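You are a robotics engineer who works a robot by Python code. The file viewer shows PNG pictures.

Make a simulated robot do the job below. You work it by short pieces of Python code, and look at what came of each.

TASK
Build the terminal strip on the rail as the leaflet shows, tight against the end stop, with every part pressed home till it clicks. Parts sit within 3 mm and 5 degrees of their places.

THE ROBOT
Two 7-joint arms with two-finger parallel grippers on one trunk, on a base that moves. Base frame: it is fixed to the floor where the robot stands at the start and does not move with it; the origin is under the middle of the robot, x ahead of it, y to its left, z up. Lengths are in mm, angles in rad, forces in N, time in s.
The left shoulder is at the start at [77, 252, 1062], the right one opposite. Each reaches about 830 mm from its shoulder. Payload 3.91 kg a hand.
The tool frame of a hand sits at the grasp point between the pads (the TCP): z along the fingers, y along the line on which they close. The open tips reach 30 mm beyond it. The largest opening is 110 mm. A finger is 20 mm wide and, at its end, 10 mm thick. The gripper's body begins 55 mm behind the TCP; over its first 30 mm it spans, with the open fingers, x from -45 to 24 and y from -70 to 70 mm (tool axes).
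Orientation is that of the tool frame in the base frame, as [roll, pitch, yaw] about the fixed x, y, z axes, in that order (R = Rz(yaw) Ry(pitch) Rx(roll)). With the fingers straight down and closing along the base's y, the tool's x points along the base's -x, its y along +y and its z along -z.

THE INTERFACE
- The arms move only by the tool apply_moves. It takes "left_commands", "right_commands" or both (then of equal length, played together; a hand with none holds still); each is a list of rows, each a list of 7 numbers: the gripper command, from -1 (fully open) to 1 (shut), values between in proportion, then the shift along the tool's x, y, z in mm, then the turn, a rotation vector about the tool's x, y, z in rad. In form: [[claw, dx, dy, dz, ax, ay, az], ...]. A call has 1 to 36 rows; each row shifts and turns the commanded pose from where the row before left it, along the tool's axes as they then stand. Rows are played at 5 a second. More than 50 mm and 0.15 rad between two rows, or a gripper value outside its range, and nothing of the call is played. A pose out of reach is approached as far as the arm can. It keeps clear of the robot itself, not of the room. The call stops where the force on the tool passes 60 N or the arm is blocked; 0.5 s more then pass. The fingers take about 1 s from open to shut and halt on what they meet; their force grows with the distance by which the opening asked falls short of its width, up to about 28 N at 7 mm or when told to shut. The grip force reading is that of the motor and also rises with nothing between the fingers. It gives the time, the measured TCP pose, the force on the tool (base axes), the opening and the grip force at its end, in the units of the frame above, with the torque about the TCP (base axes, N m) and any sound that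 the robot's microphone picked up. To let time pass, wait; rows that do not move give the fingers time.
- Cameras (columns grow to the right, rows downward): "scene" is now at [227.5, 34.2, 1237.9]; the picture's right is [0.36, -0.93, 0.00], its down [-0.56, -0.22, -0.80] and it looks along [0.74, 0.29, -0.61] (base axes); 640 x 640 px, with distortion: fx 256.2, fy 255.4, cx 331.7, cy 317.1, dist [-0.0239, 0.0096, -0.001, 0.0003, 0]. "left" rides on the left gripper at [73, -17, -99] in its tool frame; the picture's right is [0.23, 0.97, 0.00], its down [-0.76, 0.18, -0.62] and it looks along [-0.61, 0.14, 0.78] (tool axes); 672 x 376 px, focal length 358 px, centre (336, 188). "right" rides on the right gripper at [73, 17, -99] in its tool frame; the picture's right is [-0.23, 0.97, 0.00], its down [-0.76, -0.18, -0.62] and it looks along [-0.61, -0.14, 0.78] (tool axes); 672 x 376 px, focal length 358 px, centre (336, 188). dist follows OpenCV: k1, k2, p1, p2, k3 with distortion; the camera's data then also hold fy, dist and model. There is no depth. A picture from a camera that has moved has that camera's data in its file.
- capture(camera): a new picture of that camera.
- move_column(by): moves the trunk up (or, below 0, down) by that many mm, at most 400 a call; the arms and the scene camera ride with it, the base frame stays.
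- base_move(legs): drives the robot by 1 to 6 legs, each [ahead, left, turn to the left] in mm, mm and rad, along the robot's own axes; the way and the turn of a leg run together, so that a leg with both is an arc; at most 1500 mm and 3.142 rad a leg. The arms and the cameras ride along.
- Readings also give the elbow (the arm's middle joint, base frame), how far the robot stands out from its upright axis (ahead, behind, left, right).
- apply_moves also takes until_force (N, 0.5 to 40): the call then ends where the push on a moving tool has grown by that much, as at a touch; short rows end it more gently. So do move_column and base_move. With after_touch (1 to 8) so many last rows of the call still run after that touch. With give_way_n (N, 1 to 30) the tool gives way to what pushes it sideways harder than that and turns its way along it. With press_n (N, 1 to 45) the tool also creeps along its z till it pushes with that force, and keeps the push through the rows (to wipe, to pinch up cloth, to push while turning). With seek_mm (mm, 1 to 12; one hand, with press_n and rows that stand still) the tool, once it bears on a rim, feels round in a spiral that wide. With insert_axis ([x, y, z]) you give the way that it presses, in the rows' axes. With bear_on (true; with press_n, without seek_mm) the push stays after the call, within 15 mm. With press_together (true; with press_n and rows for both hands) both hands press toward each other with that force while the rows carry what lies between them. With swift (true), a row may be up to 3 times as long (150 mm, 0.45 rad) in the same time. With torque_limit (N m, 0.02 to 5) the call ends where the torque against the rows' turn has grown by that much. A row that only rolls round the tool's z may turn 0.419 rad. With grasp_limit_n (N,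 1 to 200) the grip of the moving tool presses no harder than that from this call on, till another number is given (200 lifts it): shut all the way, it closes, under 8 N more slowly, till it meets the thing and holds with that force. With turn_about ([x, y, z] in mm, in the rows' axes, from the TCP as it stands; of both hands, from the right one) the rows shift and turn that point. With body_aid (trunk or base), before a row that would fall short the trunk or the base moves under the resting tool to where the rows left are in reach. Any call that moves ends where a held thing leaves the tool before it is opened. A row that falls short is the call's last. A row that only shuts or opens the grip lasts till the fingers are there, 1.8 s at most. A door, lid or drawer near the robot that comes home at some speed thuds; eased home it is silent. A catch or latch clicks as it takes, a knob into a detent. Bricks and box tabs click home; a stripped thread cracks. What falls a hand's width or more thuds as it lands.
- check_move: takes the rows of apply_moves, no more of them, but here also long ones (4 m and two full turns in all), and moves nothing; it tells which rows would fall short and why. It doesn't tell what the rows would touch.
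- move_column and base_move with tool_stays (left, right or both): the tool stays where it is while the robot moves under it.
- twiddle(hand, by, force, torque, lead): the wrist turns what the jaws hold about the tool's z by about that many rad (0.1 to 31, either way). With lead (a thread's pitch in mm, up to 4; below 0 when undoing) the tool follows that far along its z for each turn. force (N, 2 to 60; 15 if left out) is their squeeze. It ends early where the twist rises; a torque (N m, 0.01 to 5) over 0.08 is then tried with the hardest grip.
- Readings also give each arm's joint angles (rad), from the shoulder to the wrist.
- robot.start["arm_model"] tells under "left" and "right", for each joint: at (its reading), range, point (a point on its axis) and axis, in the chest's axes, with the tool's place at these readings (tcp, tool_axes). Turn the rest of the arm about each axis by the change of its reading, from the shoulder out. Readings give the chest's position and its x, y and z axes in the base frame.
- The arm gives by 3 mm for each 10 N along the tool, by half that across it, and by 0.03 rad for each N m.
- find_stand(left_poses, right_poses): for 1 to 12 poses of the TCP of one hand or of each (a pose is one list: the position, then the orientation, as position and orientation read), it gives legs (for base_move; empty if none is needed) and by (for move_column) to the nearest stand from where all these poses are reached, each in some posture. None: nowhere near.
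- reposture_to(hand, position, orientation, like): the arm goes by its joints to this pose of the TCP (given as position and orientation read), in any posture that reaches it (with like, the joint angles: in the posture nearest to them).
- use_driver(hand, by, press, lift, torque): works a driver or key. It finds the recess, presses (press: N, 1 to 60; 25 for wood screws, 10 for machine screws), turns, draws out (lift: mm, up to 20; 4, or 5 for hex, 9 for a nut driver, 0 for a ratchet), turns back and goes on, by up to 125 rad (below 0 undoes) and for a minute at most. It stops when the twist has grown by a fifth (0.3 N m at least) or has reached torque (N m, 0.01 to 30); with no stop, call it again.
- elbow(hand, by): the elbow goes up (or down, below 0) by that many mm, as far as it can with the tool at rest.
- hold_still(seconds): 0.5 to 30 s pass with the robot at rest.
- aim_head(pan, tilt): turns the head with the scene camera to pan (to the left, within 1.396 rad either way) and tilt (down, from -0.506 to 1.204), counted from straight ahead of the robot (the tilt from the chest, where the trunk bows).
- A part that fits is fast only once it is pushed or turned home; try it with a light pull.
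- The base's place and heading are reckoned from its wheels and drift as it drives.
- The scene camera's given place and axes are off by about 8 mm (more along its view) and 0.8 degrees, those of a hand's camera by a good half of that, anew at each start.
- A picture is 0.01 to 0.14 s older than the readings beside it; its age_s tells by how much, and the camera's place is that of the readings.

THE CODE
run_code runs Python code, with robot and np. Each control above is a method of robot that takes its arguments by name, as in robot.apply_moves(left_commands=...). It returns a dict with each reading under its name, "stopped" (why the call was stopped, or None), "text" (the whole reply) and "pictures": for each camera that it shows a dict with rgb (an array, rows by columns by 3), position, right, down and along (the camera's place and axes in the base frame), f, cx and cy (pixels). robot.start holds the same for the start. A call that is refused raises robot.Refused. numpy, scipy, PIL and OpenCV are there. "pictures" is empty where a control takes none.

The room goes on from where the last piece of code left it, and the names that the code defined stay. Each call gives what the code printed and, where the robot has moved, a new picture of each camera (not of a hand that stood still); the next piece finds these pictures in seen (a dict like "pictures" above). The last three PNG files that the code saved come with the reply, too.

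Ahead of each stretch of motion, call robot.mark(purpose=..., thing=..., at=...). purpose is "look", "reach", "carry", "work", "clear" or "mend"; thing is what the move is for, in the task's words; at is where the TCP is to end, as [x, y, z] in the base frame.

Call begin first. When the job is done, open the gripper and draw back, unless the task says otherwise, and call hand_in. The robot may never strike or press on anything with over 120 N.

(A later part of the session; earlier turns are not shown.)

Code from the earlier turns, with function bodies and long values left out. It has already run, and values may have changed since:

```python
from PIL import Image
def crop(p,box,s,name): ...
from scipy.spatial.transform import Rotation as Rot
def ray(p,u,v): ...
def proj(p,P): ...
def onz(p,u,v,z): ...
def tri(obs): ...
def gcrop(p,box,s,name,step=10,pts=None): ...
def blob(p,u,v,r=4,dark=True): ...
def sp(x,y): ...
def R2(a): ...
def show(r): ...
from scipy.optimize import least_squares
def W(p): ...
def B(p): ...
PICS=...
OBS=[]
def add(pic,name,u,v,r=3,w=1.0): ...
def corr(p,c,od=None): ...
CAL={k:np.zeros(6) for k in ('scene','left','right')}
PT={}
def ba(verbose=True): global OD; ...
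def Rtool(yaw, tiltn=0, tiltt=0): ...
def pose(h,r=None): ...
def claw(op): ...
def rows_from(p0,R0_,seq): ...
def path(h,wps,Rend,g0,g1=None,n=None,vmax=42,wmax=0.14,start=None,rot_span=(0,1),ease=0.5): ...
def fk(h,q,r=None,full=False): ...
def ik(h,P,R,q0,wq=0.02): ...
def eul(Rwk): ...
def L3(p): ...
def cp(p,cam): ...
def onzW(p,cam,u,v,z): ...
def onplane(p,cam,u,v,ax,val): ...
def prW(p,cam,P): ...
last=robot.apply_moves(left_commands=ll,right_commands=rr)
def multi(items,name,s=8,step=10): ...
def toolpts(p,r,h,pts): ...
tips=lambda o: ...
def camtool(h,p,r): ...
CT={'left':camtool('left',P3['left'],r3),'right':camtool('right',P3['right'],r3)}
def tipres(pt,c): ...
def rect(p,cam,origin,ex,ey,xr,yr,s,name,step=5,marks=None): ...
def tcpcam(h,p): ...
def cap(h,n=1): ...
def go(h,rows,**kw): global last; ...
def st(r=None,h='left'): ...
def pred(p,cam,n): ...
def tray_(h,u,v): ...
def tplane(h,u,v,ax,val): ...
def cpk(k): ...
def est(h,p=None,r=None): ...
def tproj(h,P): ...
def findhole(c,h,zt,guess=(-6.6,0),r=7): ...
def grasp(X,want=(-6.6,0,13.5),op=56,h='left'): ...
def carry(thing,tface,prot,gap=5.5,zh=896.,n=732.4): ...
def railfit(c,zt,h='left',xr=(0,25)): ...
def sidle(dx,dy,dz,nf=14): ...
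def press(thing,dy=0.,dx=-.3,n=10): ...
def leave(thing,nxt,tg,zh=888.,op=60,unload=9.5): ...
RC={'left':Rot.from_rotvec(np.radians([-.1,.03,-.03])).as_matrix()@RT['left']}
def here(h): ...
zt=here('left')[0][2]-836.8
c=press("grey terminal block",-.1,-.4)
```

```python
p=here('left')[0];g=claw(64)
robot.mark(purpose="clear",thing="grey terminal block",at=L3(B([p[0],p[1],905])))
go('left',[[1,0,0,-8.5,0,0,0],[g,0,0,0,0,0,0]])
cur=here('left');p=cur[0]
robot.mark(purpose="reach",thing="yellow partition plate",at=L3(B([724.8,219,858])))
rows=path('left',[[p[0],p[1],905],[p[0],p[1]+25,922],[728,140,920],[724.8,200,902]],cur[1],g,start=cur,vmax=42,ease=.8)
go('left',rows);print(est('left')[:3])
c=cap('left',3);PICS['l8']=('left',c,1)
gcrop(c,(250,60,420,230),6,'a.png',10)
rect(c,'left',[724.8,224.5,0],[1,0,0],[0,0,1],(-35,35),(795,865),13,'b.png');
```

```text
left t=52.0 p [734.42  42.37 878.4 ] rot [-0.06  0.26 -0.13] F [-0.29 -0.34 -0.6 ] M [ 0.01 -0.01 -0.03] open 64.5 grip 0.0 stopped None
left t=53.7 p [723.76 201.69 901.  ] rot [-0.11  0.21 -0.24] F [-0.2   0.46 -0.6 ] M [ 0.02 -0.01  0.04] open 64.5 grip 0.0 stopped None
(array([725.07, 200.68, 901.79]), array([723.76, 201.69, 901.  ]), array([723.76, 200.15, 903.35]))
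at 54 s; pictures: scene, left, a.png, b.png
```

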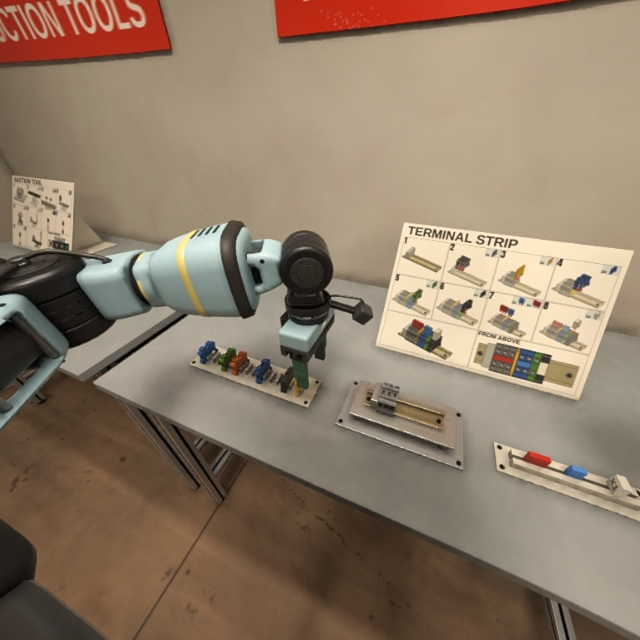

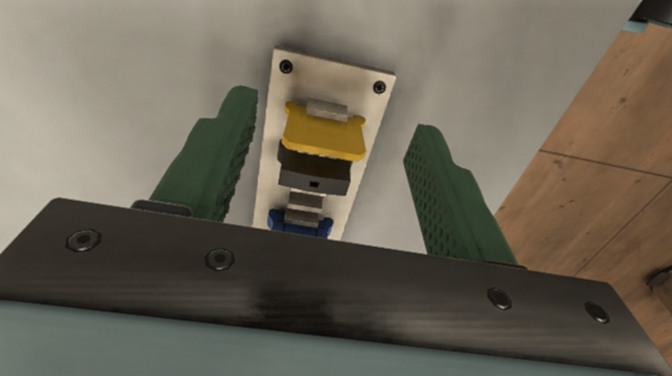

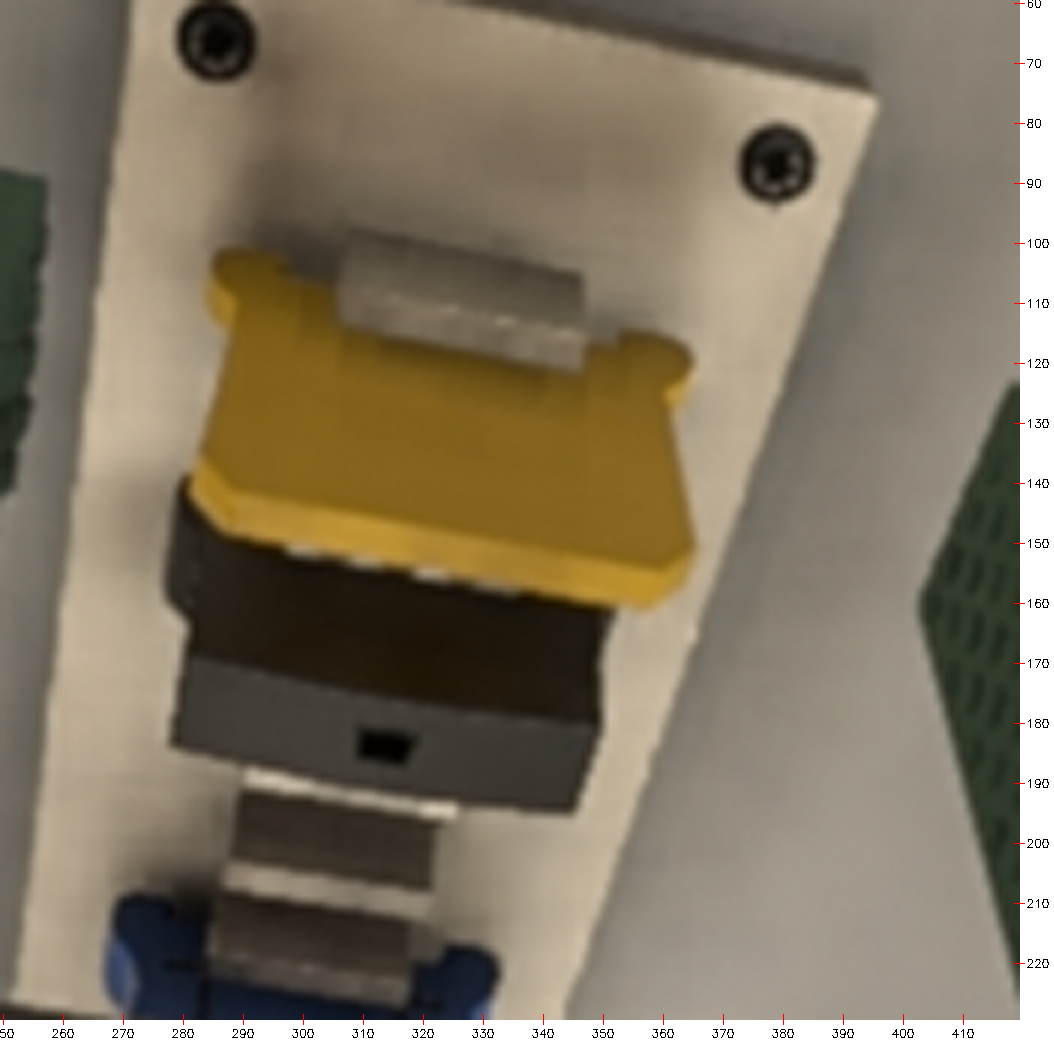

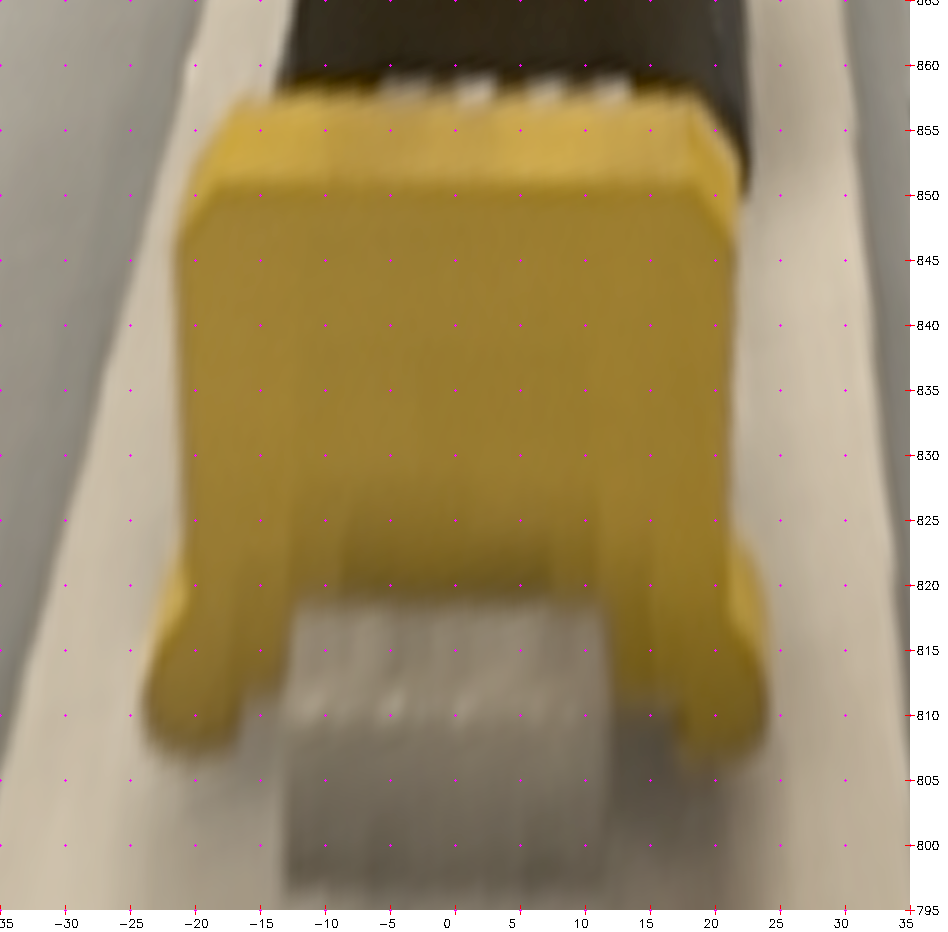

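```python
add('l8','TFR',285.6,66.2,0);add('l8','TNR',378.8,86.6,0);add('l8','h0',313.7,183.8,6)
def locate(c,h,obs,prior=None):
    # TCP position from known points; orientation as commanded
    ct=corr(CT[h],CAL[h]);R=RC[h];p0=prior if prior is not None else here(h)[0]
    def f(x):
        Q=Rot.from_rotvec(x[3:]).as_matrix()@R
        return np.r_[np.concatenate([(proj(ct,Q.T@(PT[n]-x[:3]))[0]-uv)/.3 for n,uv in obs]),(x[:3]-p0)/.8,x[3:]/.002]
    s=least_squares(f,np.r_[p0,0,0,0]);return s.x[:3],Rot.from_rotvec(s.x[3:]).as_matrix()@R,s.fun
P,R,e=locate(c,'left',[('TFR',(285.6,66.2)),('TNR',(378.8,86.6)),('h0',OBS[-1][2:4])]);print(P,e)
for u,v in ((289,142),(359.5,153.7),(287.5,148),(357,160.5)):
    print(P+R@tplane('left',u,v,2,P[2]-850.3))
P8,R8=P,R
d=R.T@(np.array([724.8,226.4-8.3,856])-P);print(d)
g=claw(56)
go('left',[[g,float(d[0]*.45),float(d[1]*.5),float(d[2]*.15),0,0,0],[g,float(d[0]*.45),float(d[1]*.5),float(d[2]*.3),0,0,0],[g,float(d[0]*.1),0,float(d[2]*.35),0,0,0],[g,0,0,float(d[2]*.2),0,0,0]])
c=cap('left',3);print(est('left')[:3]);gcrop(c,(255,60,435,235),6,'a.png',10)
```

```text
[725.42 200.77 901.89] [-1.05 -1.05 -0.78  1.1   1.57 -0.11  1.53 -0.09 -0.19  0.05 -0.76  0.21]
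[743.26 225.57 850.28]
[707.13 224.45 850.24]
[743.48 229.22 850.27]
[707.28 228.79 850.24]
[-17.41   0.66  45.86]
left t=54.8 p [724.96 218.06 856.  ] rot [-0.11  0.21 -0.24] F [-0.41 -0.01 -0.1 ] M [0.02 0.01 0.02] open 56.3 grip 0.1 stopped None
(array([724.43, 216.09, 856.12]), array([724.96, 218.06, 856.  ]), array([723.33, 217.65, 857.33]))
at 55 s; pictures: scene, left, a.png
```

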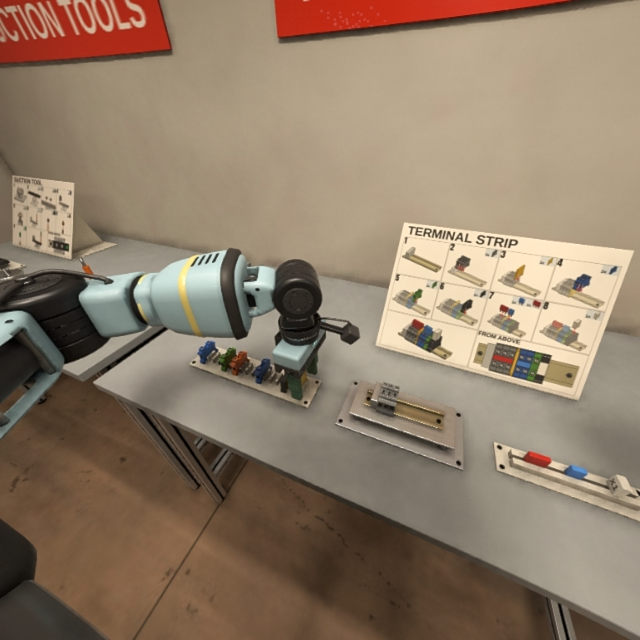

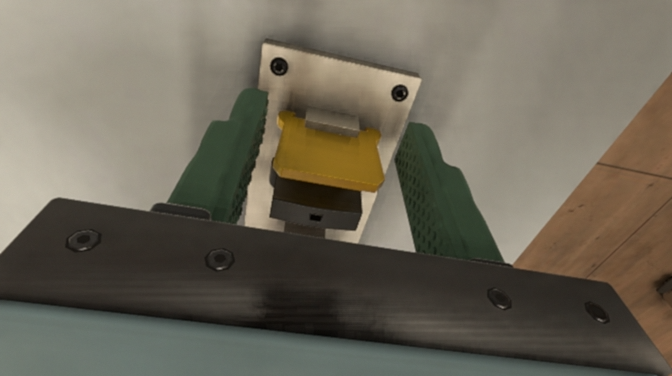

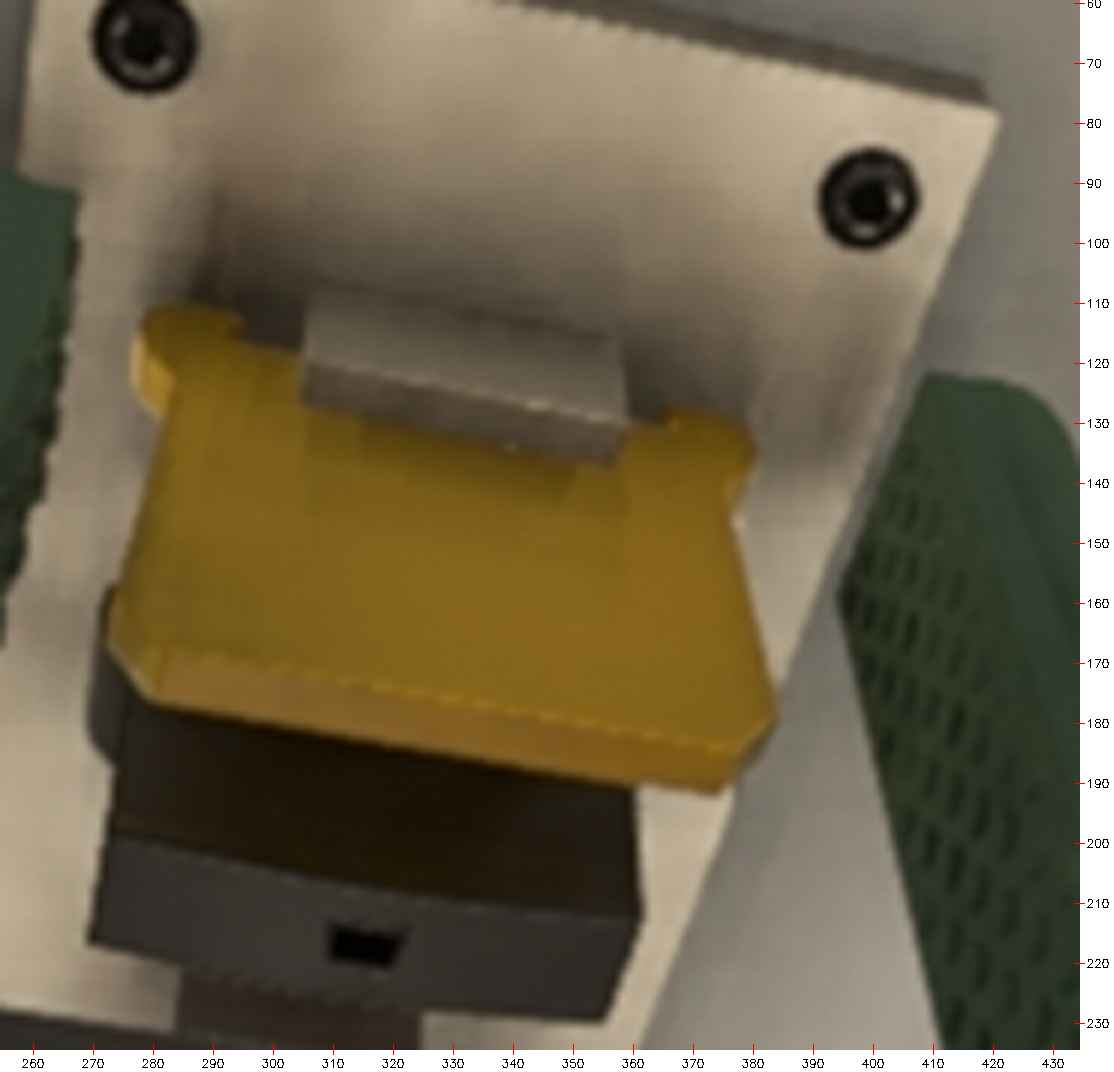

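```python
PICS['l9']=('left',c,1)
add('l9','TFR',278.7,66.6,0);add('l9','TNR',399.2,92.7,0);add('l9','h0',315.3,217.2,7)
ob=[('TFR',(278.7,66.6)),('TNR',(399.2,92.7)),('h0',OBS[-1][2:4])]
P,R,e=locate(c,'left',ob);print(P,e)
ct=corr(CT['left'],CAL['left'])
def camW(P,R):
    q=dict(ct);q['position']=P+R@ct['position']
    for k in('right','down','along'): q[k]=R@ct[k]
    return q
for a,b in (((289,142),(282,167.3)),((359.5,153.7),(377.3,184.5)),((287.5,148),(279.5,176.5)),((357,160.5),(374.2,192)),((365.3,149.5),(384,178.7))):
    X,e=tri([(camW(P8,R8),*a),(camW(P,R),*b)]);print(X,e,R.T@(X-P),[tplane('left',*b,2,P[2]-z) for z in (849.5,850.5)])
print('h0 tool',R.T@(PT['h0']-P),'screw',R.T@(PT['TFR']-P))
```

```text
[724.89 217.41 856.32] [-0.73 -1.88 -1.88  1.47  2.52  0.48  0.82  0.17 -0.21  0.28 -0.99  0.45]
[743.4  228.24 845.98] [0.11750429028757178, 0.11750429028759472] [-10.84 -18.49  10.36] [array([ -8.24, -18.57,   6.82]), array([ -7.5 , -18.55,   5.82])]
[708.26 221.42 855.14] [0.0022127628981894625, 0.002212762898218331] [-4.02 16.64  1.15] [array([-8.17, 18.5 ,  6.82]), array([-7.44, 18.17,  5.82])]
[743.61 227.43 853.01] [0.14598364707244768, 0.14598364707254363] [-10.02 -18.72   3.33] [array([-12.71, -18.91,   6.82]), array([-11.93, -18.9 ,   5.82])]
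[707.81 226.76 853.14] [0.19147799902741697, 0.19147799902756946] [-9.37 17.09  3.14] [array([-12.04,  18.42,   6.82]), array([-11.27,  18.09,   5.82])]
[705.37 220.67 851.59] [0.1559894360848896, 0.1559894360848317] [-3.27 19.53  4.7 ] [array([-4.89, 20.16,  6.82]), array([-4.19, 19.82,  5.82])]
h0 tool [-38.99  -0.02  15.7 ] screw [ 12.63 -27.67  49.77]
at 55 s; pictures: none, as the robot has not moved
```

```python
go('left',[[g,-.9,-.15,0,0,0,0],[g,0,0,0,0,0,0],[1,0,0,0,0,0,0]])
c=cap('left',3);print(est('left')[:3]);gcrop(c,(255,60,435,235),6,'a.png',10)
print(blob(c,279,65,11),blob(c,399,91,11),blob(c,315,216,7))
```

```text
left t=56.1 p [724.81 218.3  856.2 ] rot [-0.11  0.21 -0.24] F [ 0.   0.  -0.2] M [-0.02 -0.03 -0.02] open 42.8 grip 28.1 stopped None
(array([724.26, 216.35, 856.4 ]), array([724.81, 218.3 , 856.2 ]), array([722.85, 217.27, 857.37]))
(np.float64(278.4118912316108), np.float64(65.53162674597695)) (np.float64(398.70426154339066), np.float64(92.0775333956945)) (np.float64(314.9417895771878), np.float64(216.7525565388397))
at 56 s; pictures: scene, left, a.png
```

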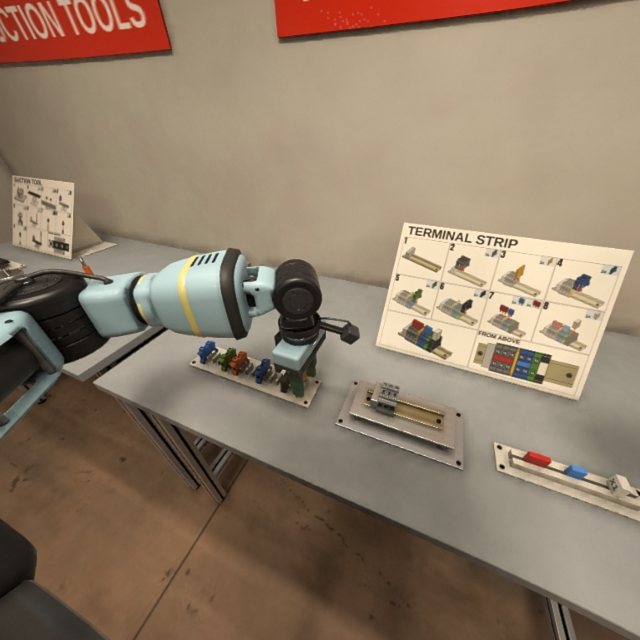

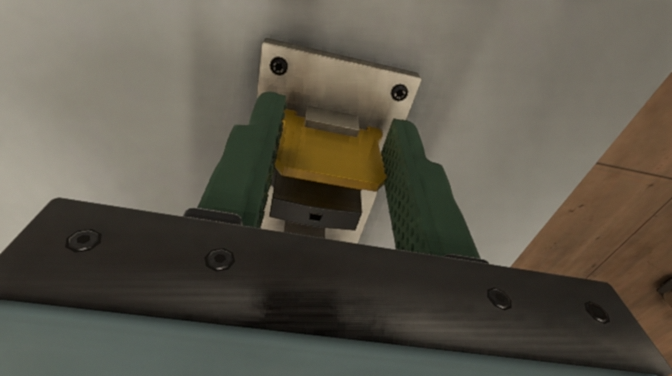

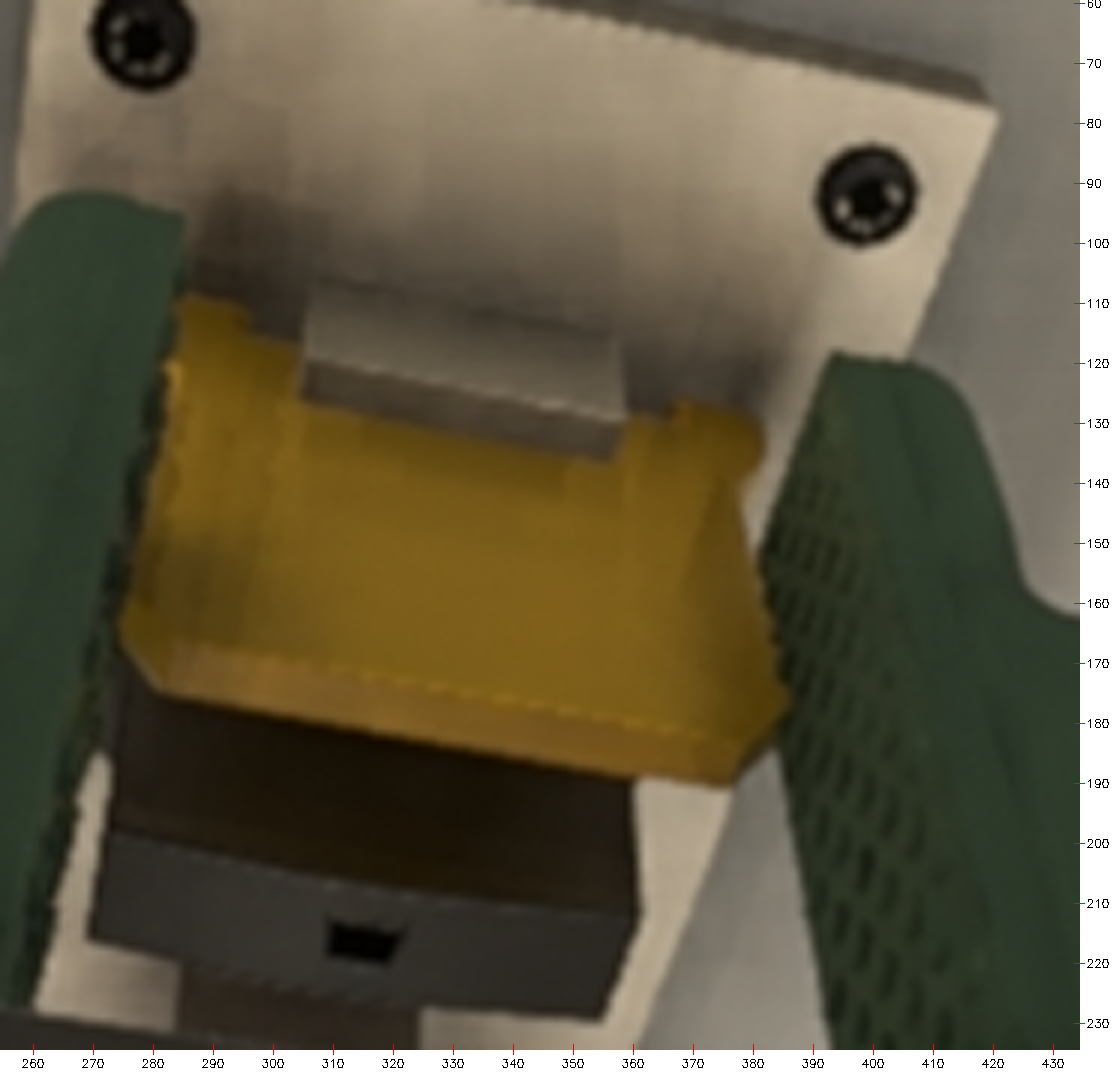

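```python
cY=c
def carry(thing,tface,prot,gap=5.,zh=896.,n=734.,zs=880.):
    cur=here('left');p=cur[0];t=tface-10-prot-gap
    rows=path('left',[[p[0],p[1],p[2]+28],[p[0]+1,p[1]-20,930],[729,(p[1]+t)/2,940],[n,t+10,932],[n,t,914],[n,t,zh]],cur[1],1,start=cur,vmax=42,ease=.85)
    robot.mark(purpose="carry",thing=thing,at=L3(B([734,t+gap,zs])))
    print(len(rows));go('left',rows);print(est('left')[:3],last['left_joint angles'])
carry("yellow partition plate",41.6,1.0,gap=4.5,zh=898.5,zs=882.5)
c=cap('left',3);zt=here('left')[0][2]-836.8;yc=railfit(c,zt);print(here('left')[0])
rect(c,'leftT',[0,0,zt],[0,1,0],[1,0,0],(-40,40),(-50,35),10,'b.png');
a=rect(cY,'leftT',[-6.9,0,0],[0,1,0],[0,0,-1],(-30,30),(-55,5),12,None);b=rect(c,'leftT',[-6.9,0,0],[0,1,0],[0,0,-1],(-30,30),(-55,5),12,None)
Image.fromarray(np.hstack([a,b])).save('c.png')
```

```text
11
left t=58.8 p [734.38  24.81 897.2 ] rot [-0.11  0.21 -0.24] F [-0.24 -0.15 -0.8 ] M [-0.01  0.01 -0.01] open 42.8 grip 27.4 stopped None
(array([734.04,  25.84, 898.12]), array([734.38,  24.81, 897.2 ]), array([733.9 ,  25.61, 899.79])) [2.114, 0.194, -1.487, 1.438, 1.548, -1.648, 2.808]
rail edges -18.4 17.3 centre -0.55 width 35.7
[734.11  25.42 898.37]
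at 59 s; pictures: scene, left, b.png, c.png
```

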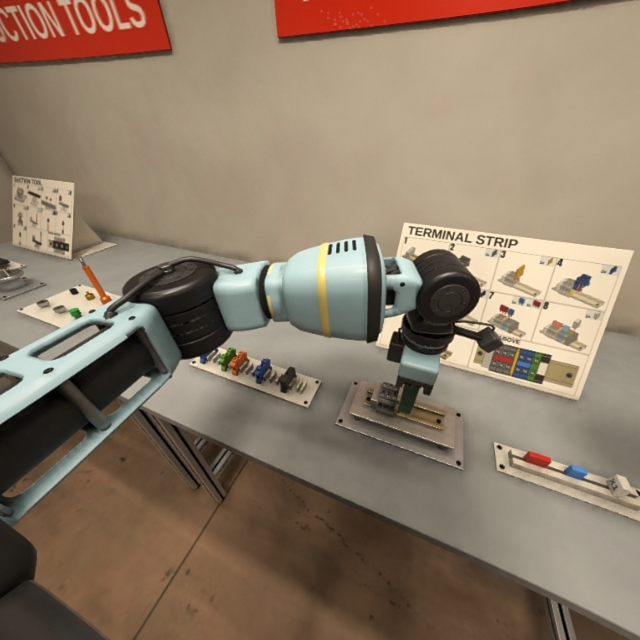

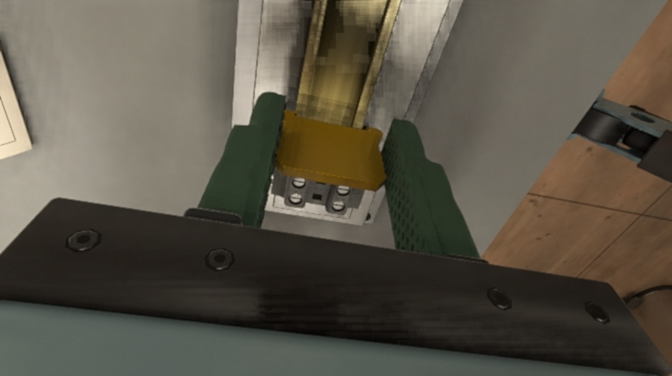

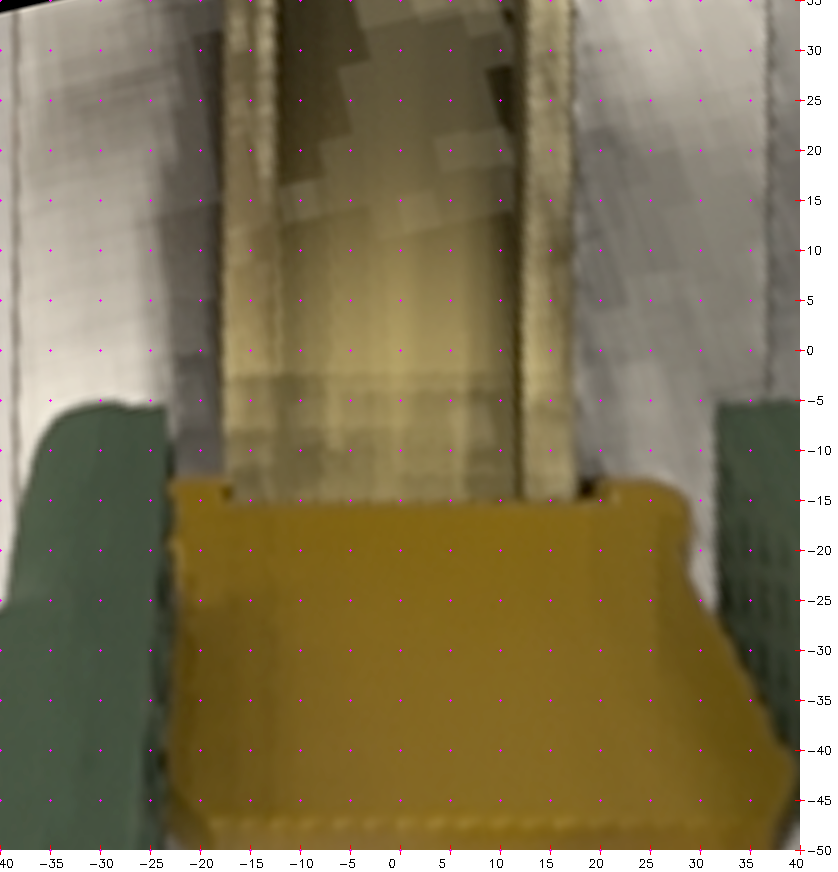

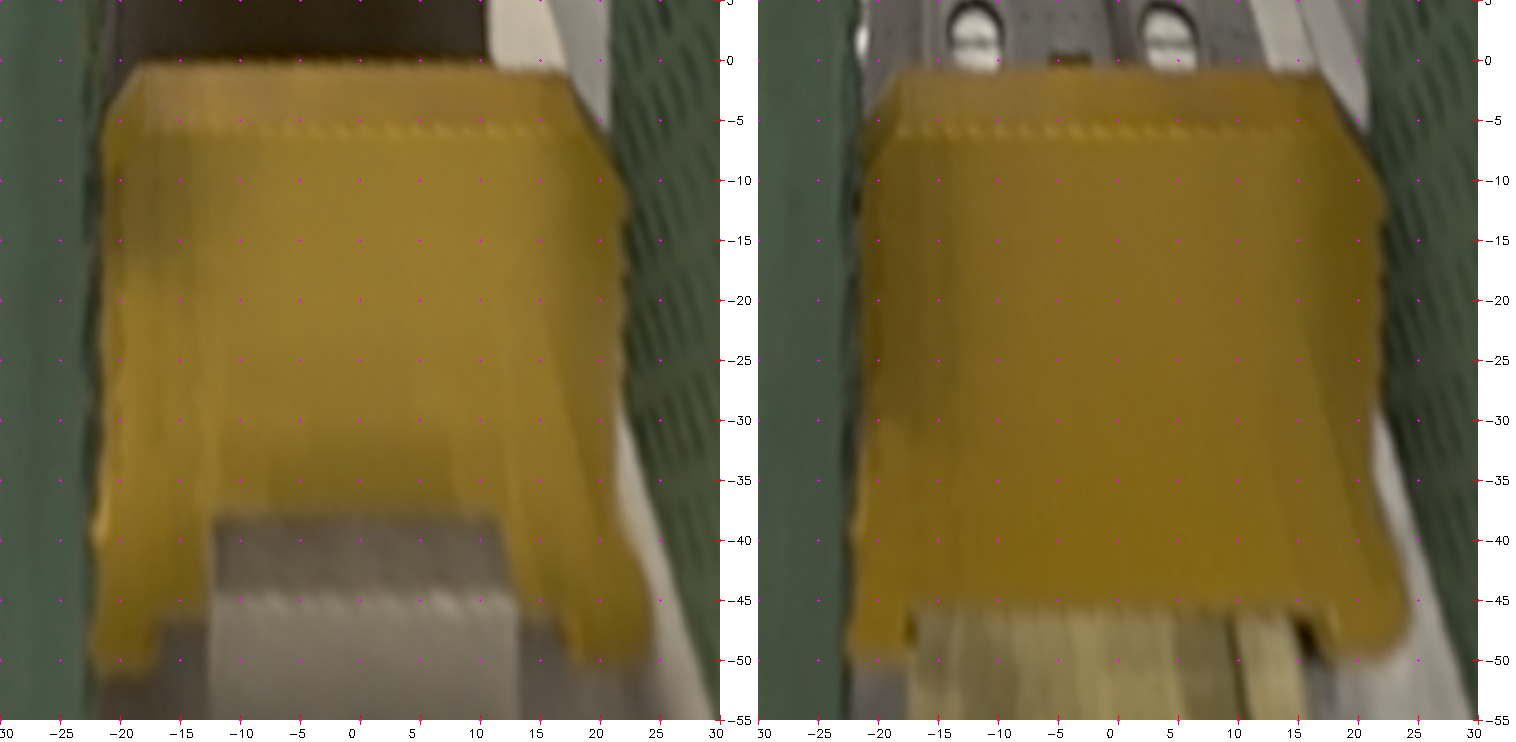

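```python
c=sidle(-2.8,-.45,8.2)
Image.fromarray(rect(c,'leftT',[-6.9,0,0],[0,1,0],[0,0,-1],(-30,30),(-55,5),12,None)).save('c.png')
```

```text
left t=59.5 p [734.42  28.91 890.5 ] rot [-0.11  0.21 -0.24] F [-0.29 -0.34 -0.7 ] M [-0.02  0.03  0.01] open 42.8 grip 27.7 stopped None
left t=61.1 p [734.6   31.85 890.2 ] rot [-0.11  0.21 -0.24] F [-0.88 -1.13  0.1 ] M [-0.04 -0.    0.01] open 42.8 grip 27.6 stopped stopped in row 6 (left hand): the force on the tool changed by as much as was asked; the commanded pose now lies on the row's line, as far along as the tool got
    ["stopped in row 6 (left hand): the force on the tool changed by as much as was asked; the commanded pose now lies on the row's line, as far along as the tool got"]
(array([735.4 ,  28.92, 888.61]), array([734.6 ,  31.85, 890.2 ]), array([733.85,  30.35, 891.07]))
rail edges -17.6 17.6 centre 0.00 width 35.2
at 61 s; pictures: scene, left, b.png, c.png
```

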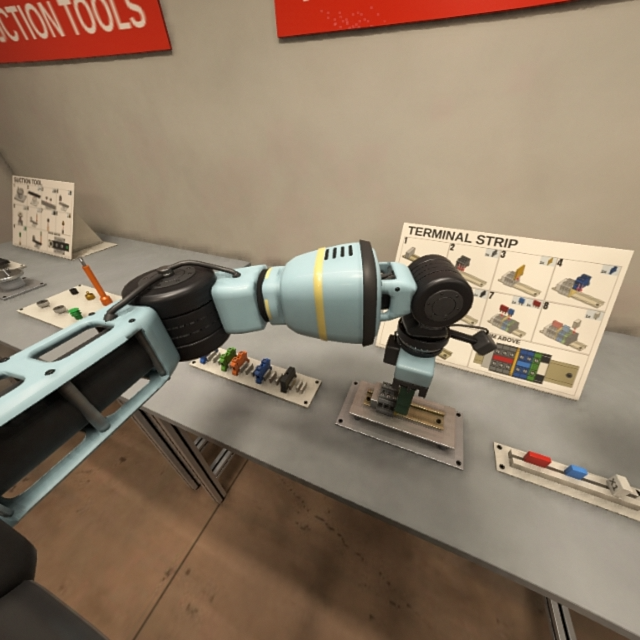

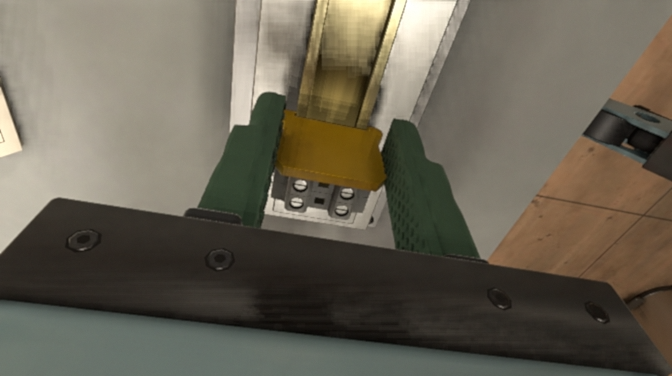

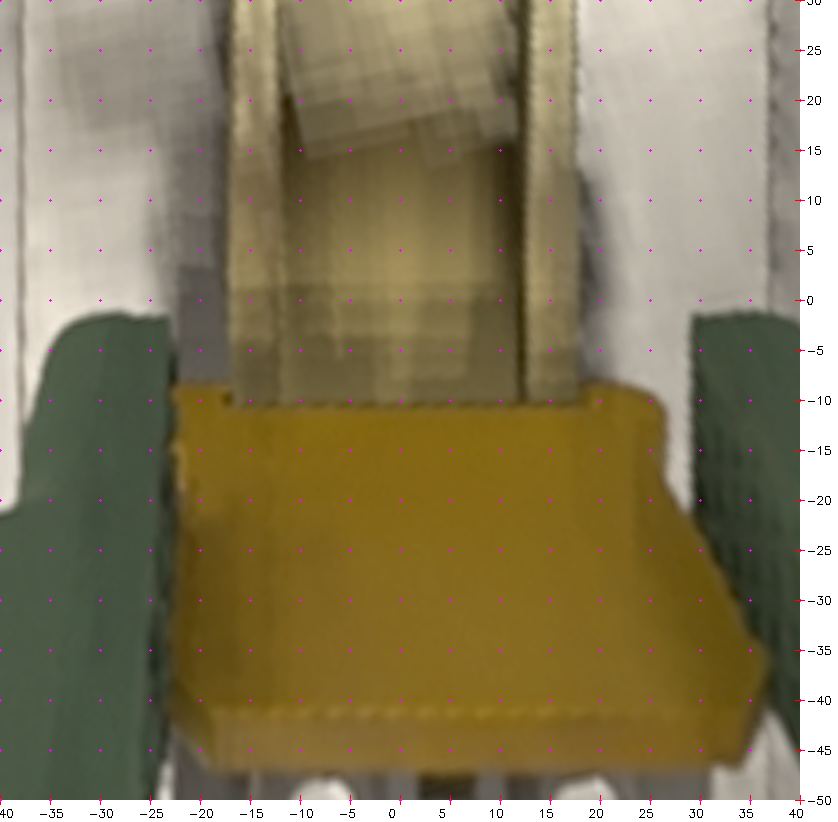

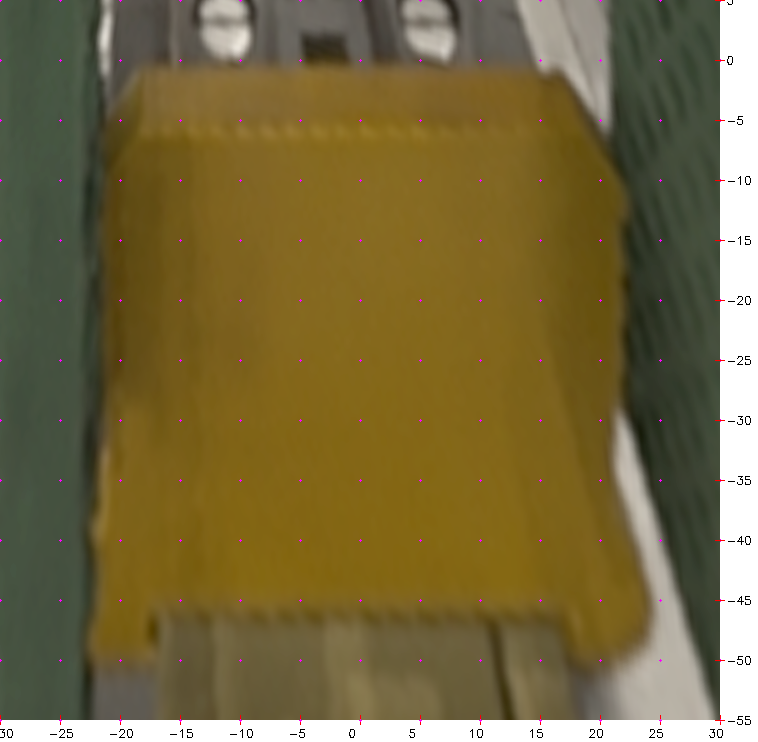

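```python
c=press("yellow partition plate",0.,-.2)
Image.fromarray(rect(c,'leftT',[-6.9,0,0],[0,1,0],[0,0,-1],(-30,30),(-55,5),12,None)).save('c.png')
print([findhole(c,'left',16.2,(gx,0),r)[1] for gx,r in((-26,5),(-36,5))])
```

```text
left t=63.4 p [733.28  31.03 882.3 ] rot [-0.   -0.09 -0.07] F [-0.22  0.36 18.  ] M [0.1  0.07 0.05] open 42.7 grip 27.5 stopped None
    ['heard: snap']
(array([733.99,  29.83, 881.86]), array([733.28,  31.03, 882.3 ]), array([734.14,  31.02, 880.71]))
[array([-26.21,  -0.02,  16.2 ]), array([-36.26,   0.02,  16.2 ])]
at 63 s; pictures: scene, left, a.png, c.png
```

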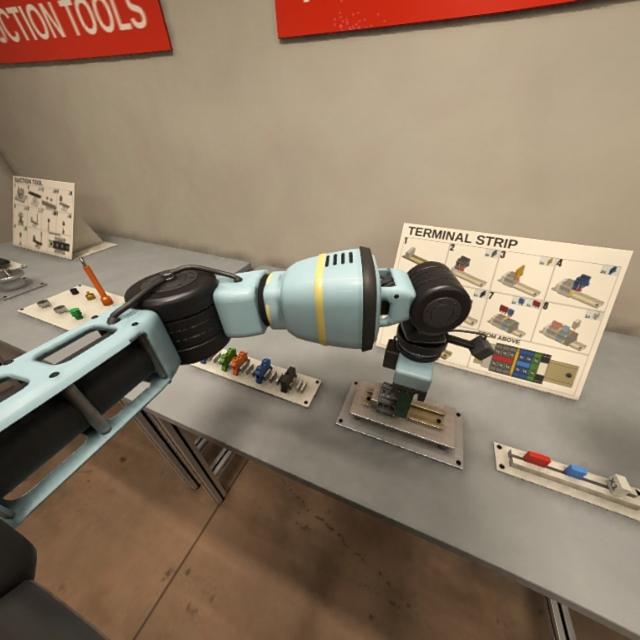

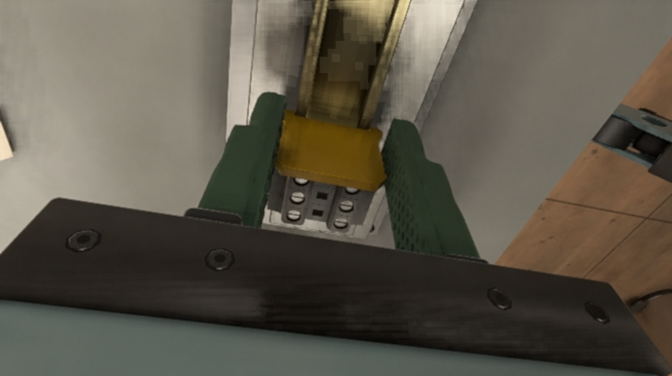

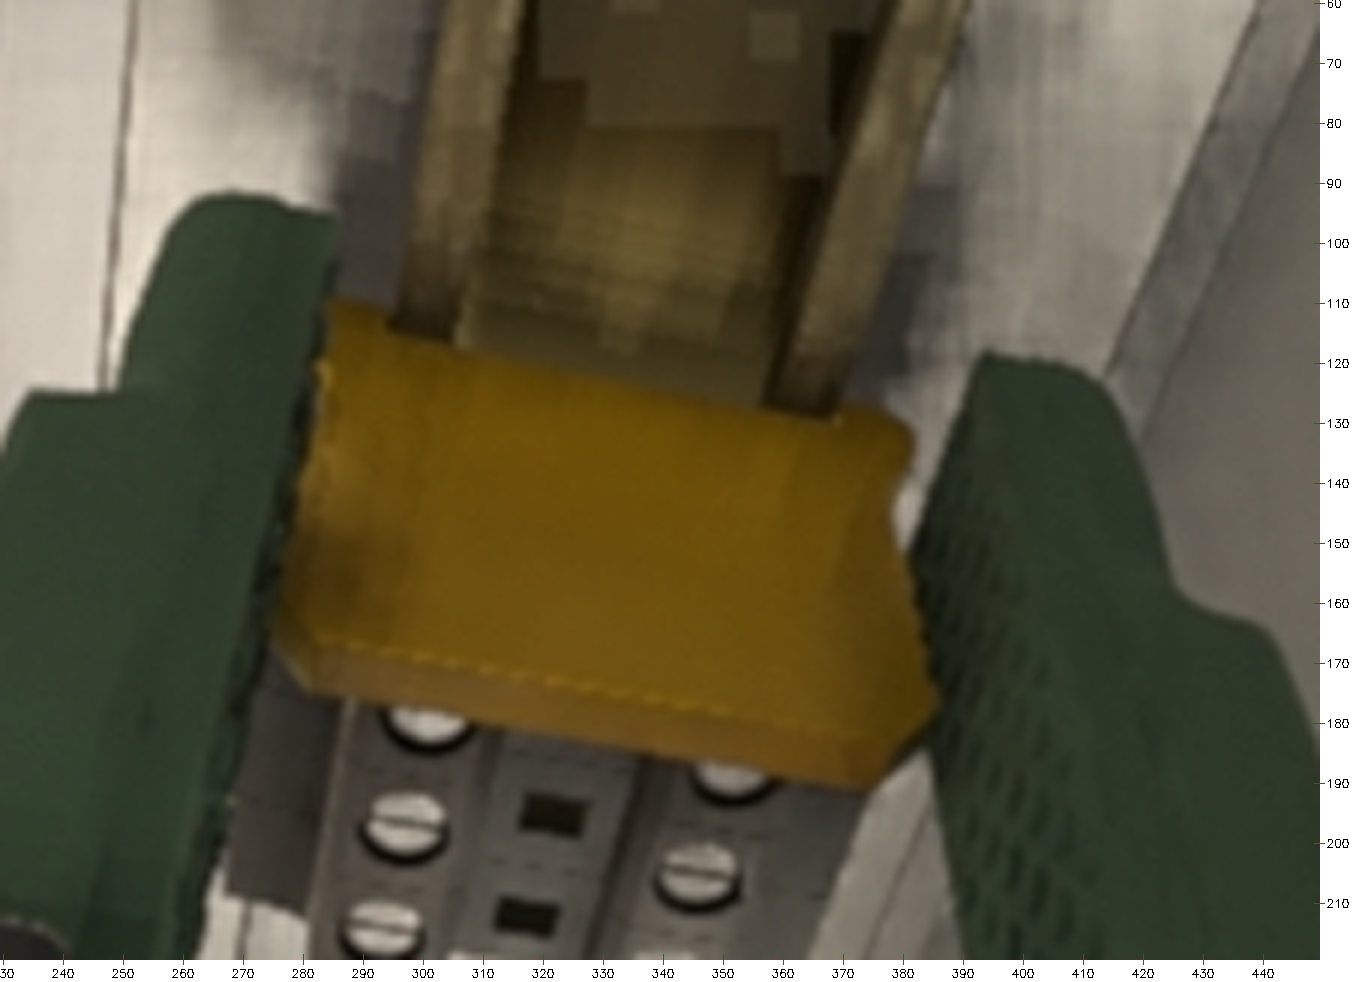

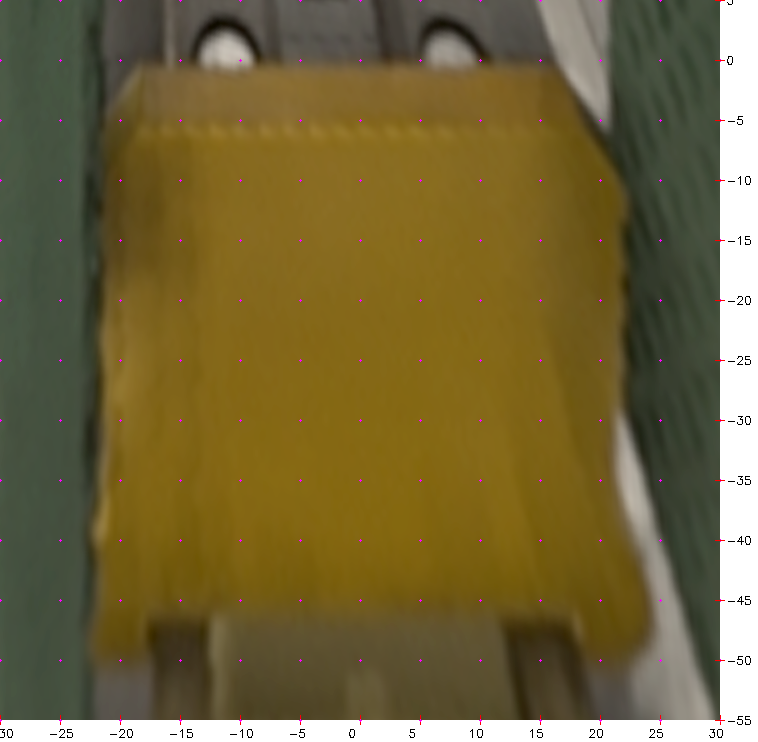

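```python
leave("yellow partition plate","blue terminal block",np.array([PT['h2'][0],PT['h2'][1]-7.2,854.]),unload=9.5)
c=cap('left',2);cur=here('left');zt=cur[0][2]-840.3;print(zt)
for gx in (-6,-66): print(findhole(c,'left',zt,(gx,0.3),6))
rect(c,'leftT',[0,0,zt],[0,1,0],[1,0,0],(-35,35),(-75,35),8,'b.png');
```

```text
left t=64.1 p [733.35  31.32 882.1 ] rot [-0.   -0.09 -0.07] F [ 0.12  0.07 -0.3 ] M [-0.02 -0.04  0.02] open 59.6 grip 0.2 stopped None
11
left t=66.8 p [729.74 311.36 888.9 ] rot [-0.   -0.21 -0.13] F [ 0.21  0.46 -0.1 ] M [0.01 0.01 0.  ] open 59.6 grip 0.0 stopped None
(array([729.39, 310.12, 888.55]), array([729.74, 311.36, 888.9 ]), array([727.35, 311.09, 889.24])) [2.073, 0.92, -1.452, 1.761, 1.55, -1.648, 2.405]
48.59641526724397
((np.float64(337.44266649391034), np.float64(121.25703982033342)), array([-6.71,  2.71, 48.6 ]))
((np.float64(311.061797752809), np.float64(222.49775280898876)), array([-74.38,   2.8 ,  48.6 ]))
at 67 s; pictures: scene, left, b.png
```

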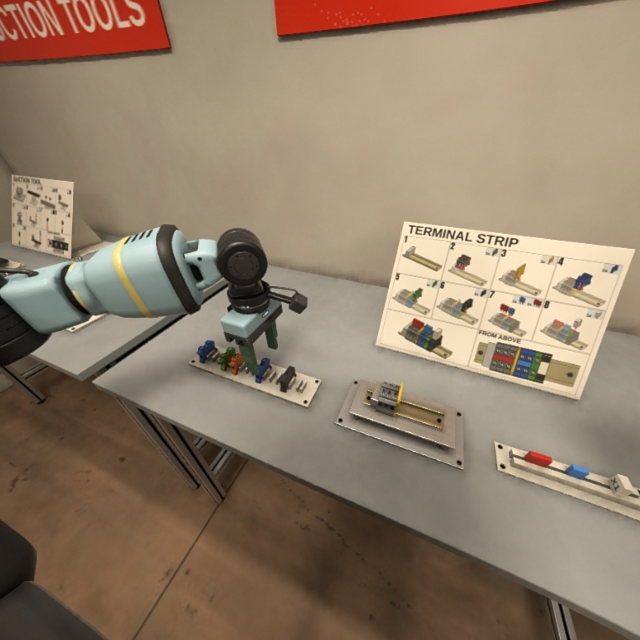

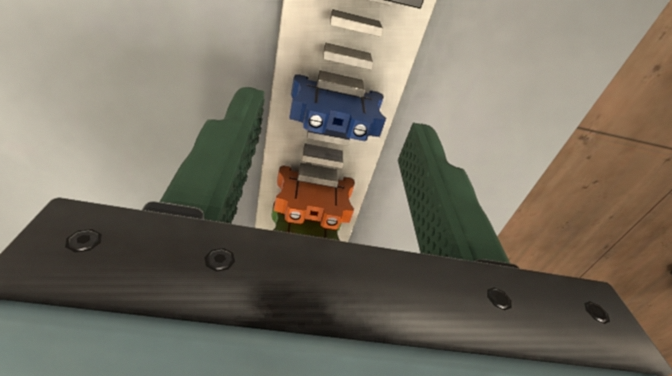

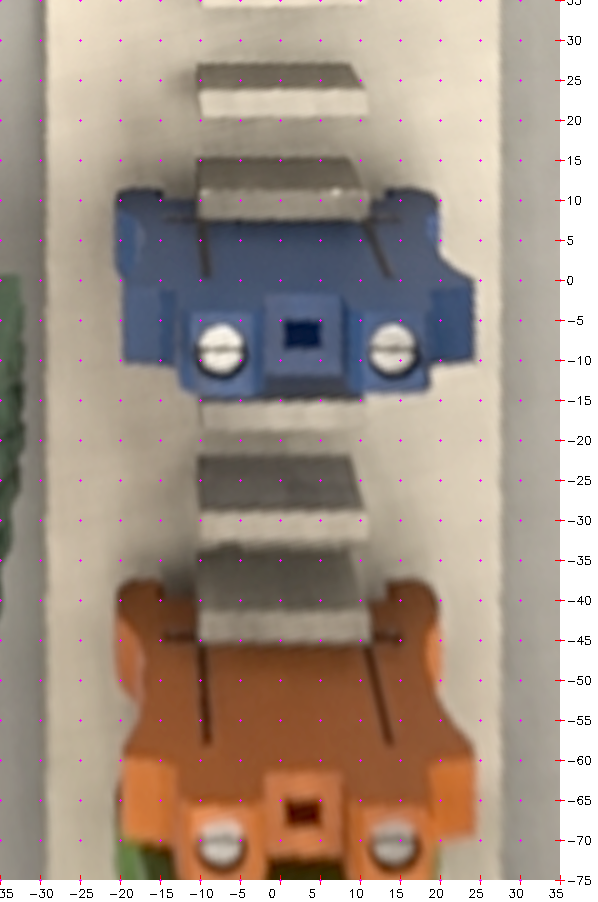

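```python
def grab_and_carry(X,thing,tface,want=-6.8):
    grasp(X,want=(want,0,13.5))
    c=cap('left',2);H=findhole(c,'left',13.5,(want,0));print('held',H,est('left')[:3])
    rect(c,'leftT',[H[1][0]+5,0,0],[0,1,0],[0,0,-1],(-35,35),(-55,0),12,'c.png')
    if not(-8.6<H[1][0]<-5.2 and abs(H[1][1])<1 and 39.5<last['left_opening']<42): print('CHECK');return c
    carry(thing,tface,-H[1][0]-5,gap=4.5)
    c=cap('left',2);zt=here('left')[0][2]-836.8;yc=railfit(c,zt);H=findhole(c,'left',13.5,(H[1][0],0));p=here('left')[0]
    print(H,p,'gap',tface-(p[1]+5-H[1][0]))
    rect(c,'leftT',[0,0,zt],[0,1,0],[1,0,0],(-40,40),(-50,35),10,'b.png');return c
c=grab_and_carry([-6.7,2.7,48.5],"blue terminal block",37.6)
```

```text
left t=68.5 p [723.3  308.87 854.4 ] rot [-0.11 -0.09 -0.13] F [-0.13 -1.    0.7 ] M [0.   0.   0.01] open 40.1 grip 27.4 stopped None
held ((np.float64(331.3006006974541), np.float64(163.60992964986193)), array([-7.07, -0.04, 13.5 ])) (array([723.94, 310.24, 854.37]), array([723.3 , 308.87, 854.4 ]), array([722.94, 311.03, 853.72]))
15
left t=71.9 p [733.69  20.15 896.  ] rot [-0.11 -0.21 -0.13] F [ 0.61 -0.45 -0.3 ] M [0.   0.   0.01] open 40.1 grip 28.0 stopped None
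(array([733.08,  17.74, 895.21]), array([733.69,  20.15, 896.  ]), array([733.52,  18.77, 895.94])) [2.086, 0.176, -1.471, 1.428, 1.518, -1.655, 2.813]
rail edges -18.5 17.3 centre -0.60 width 35.8
((np.float64(331.3399571842337), np.float64(163.64755068631155)), array([-7.08, -0.02, 13.5 ])) [733.43  18.89 895.72] gap 6.630604359615468
at 72 s; pictures: scene, left, c.png, b.png
```

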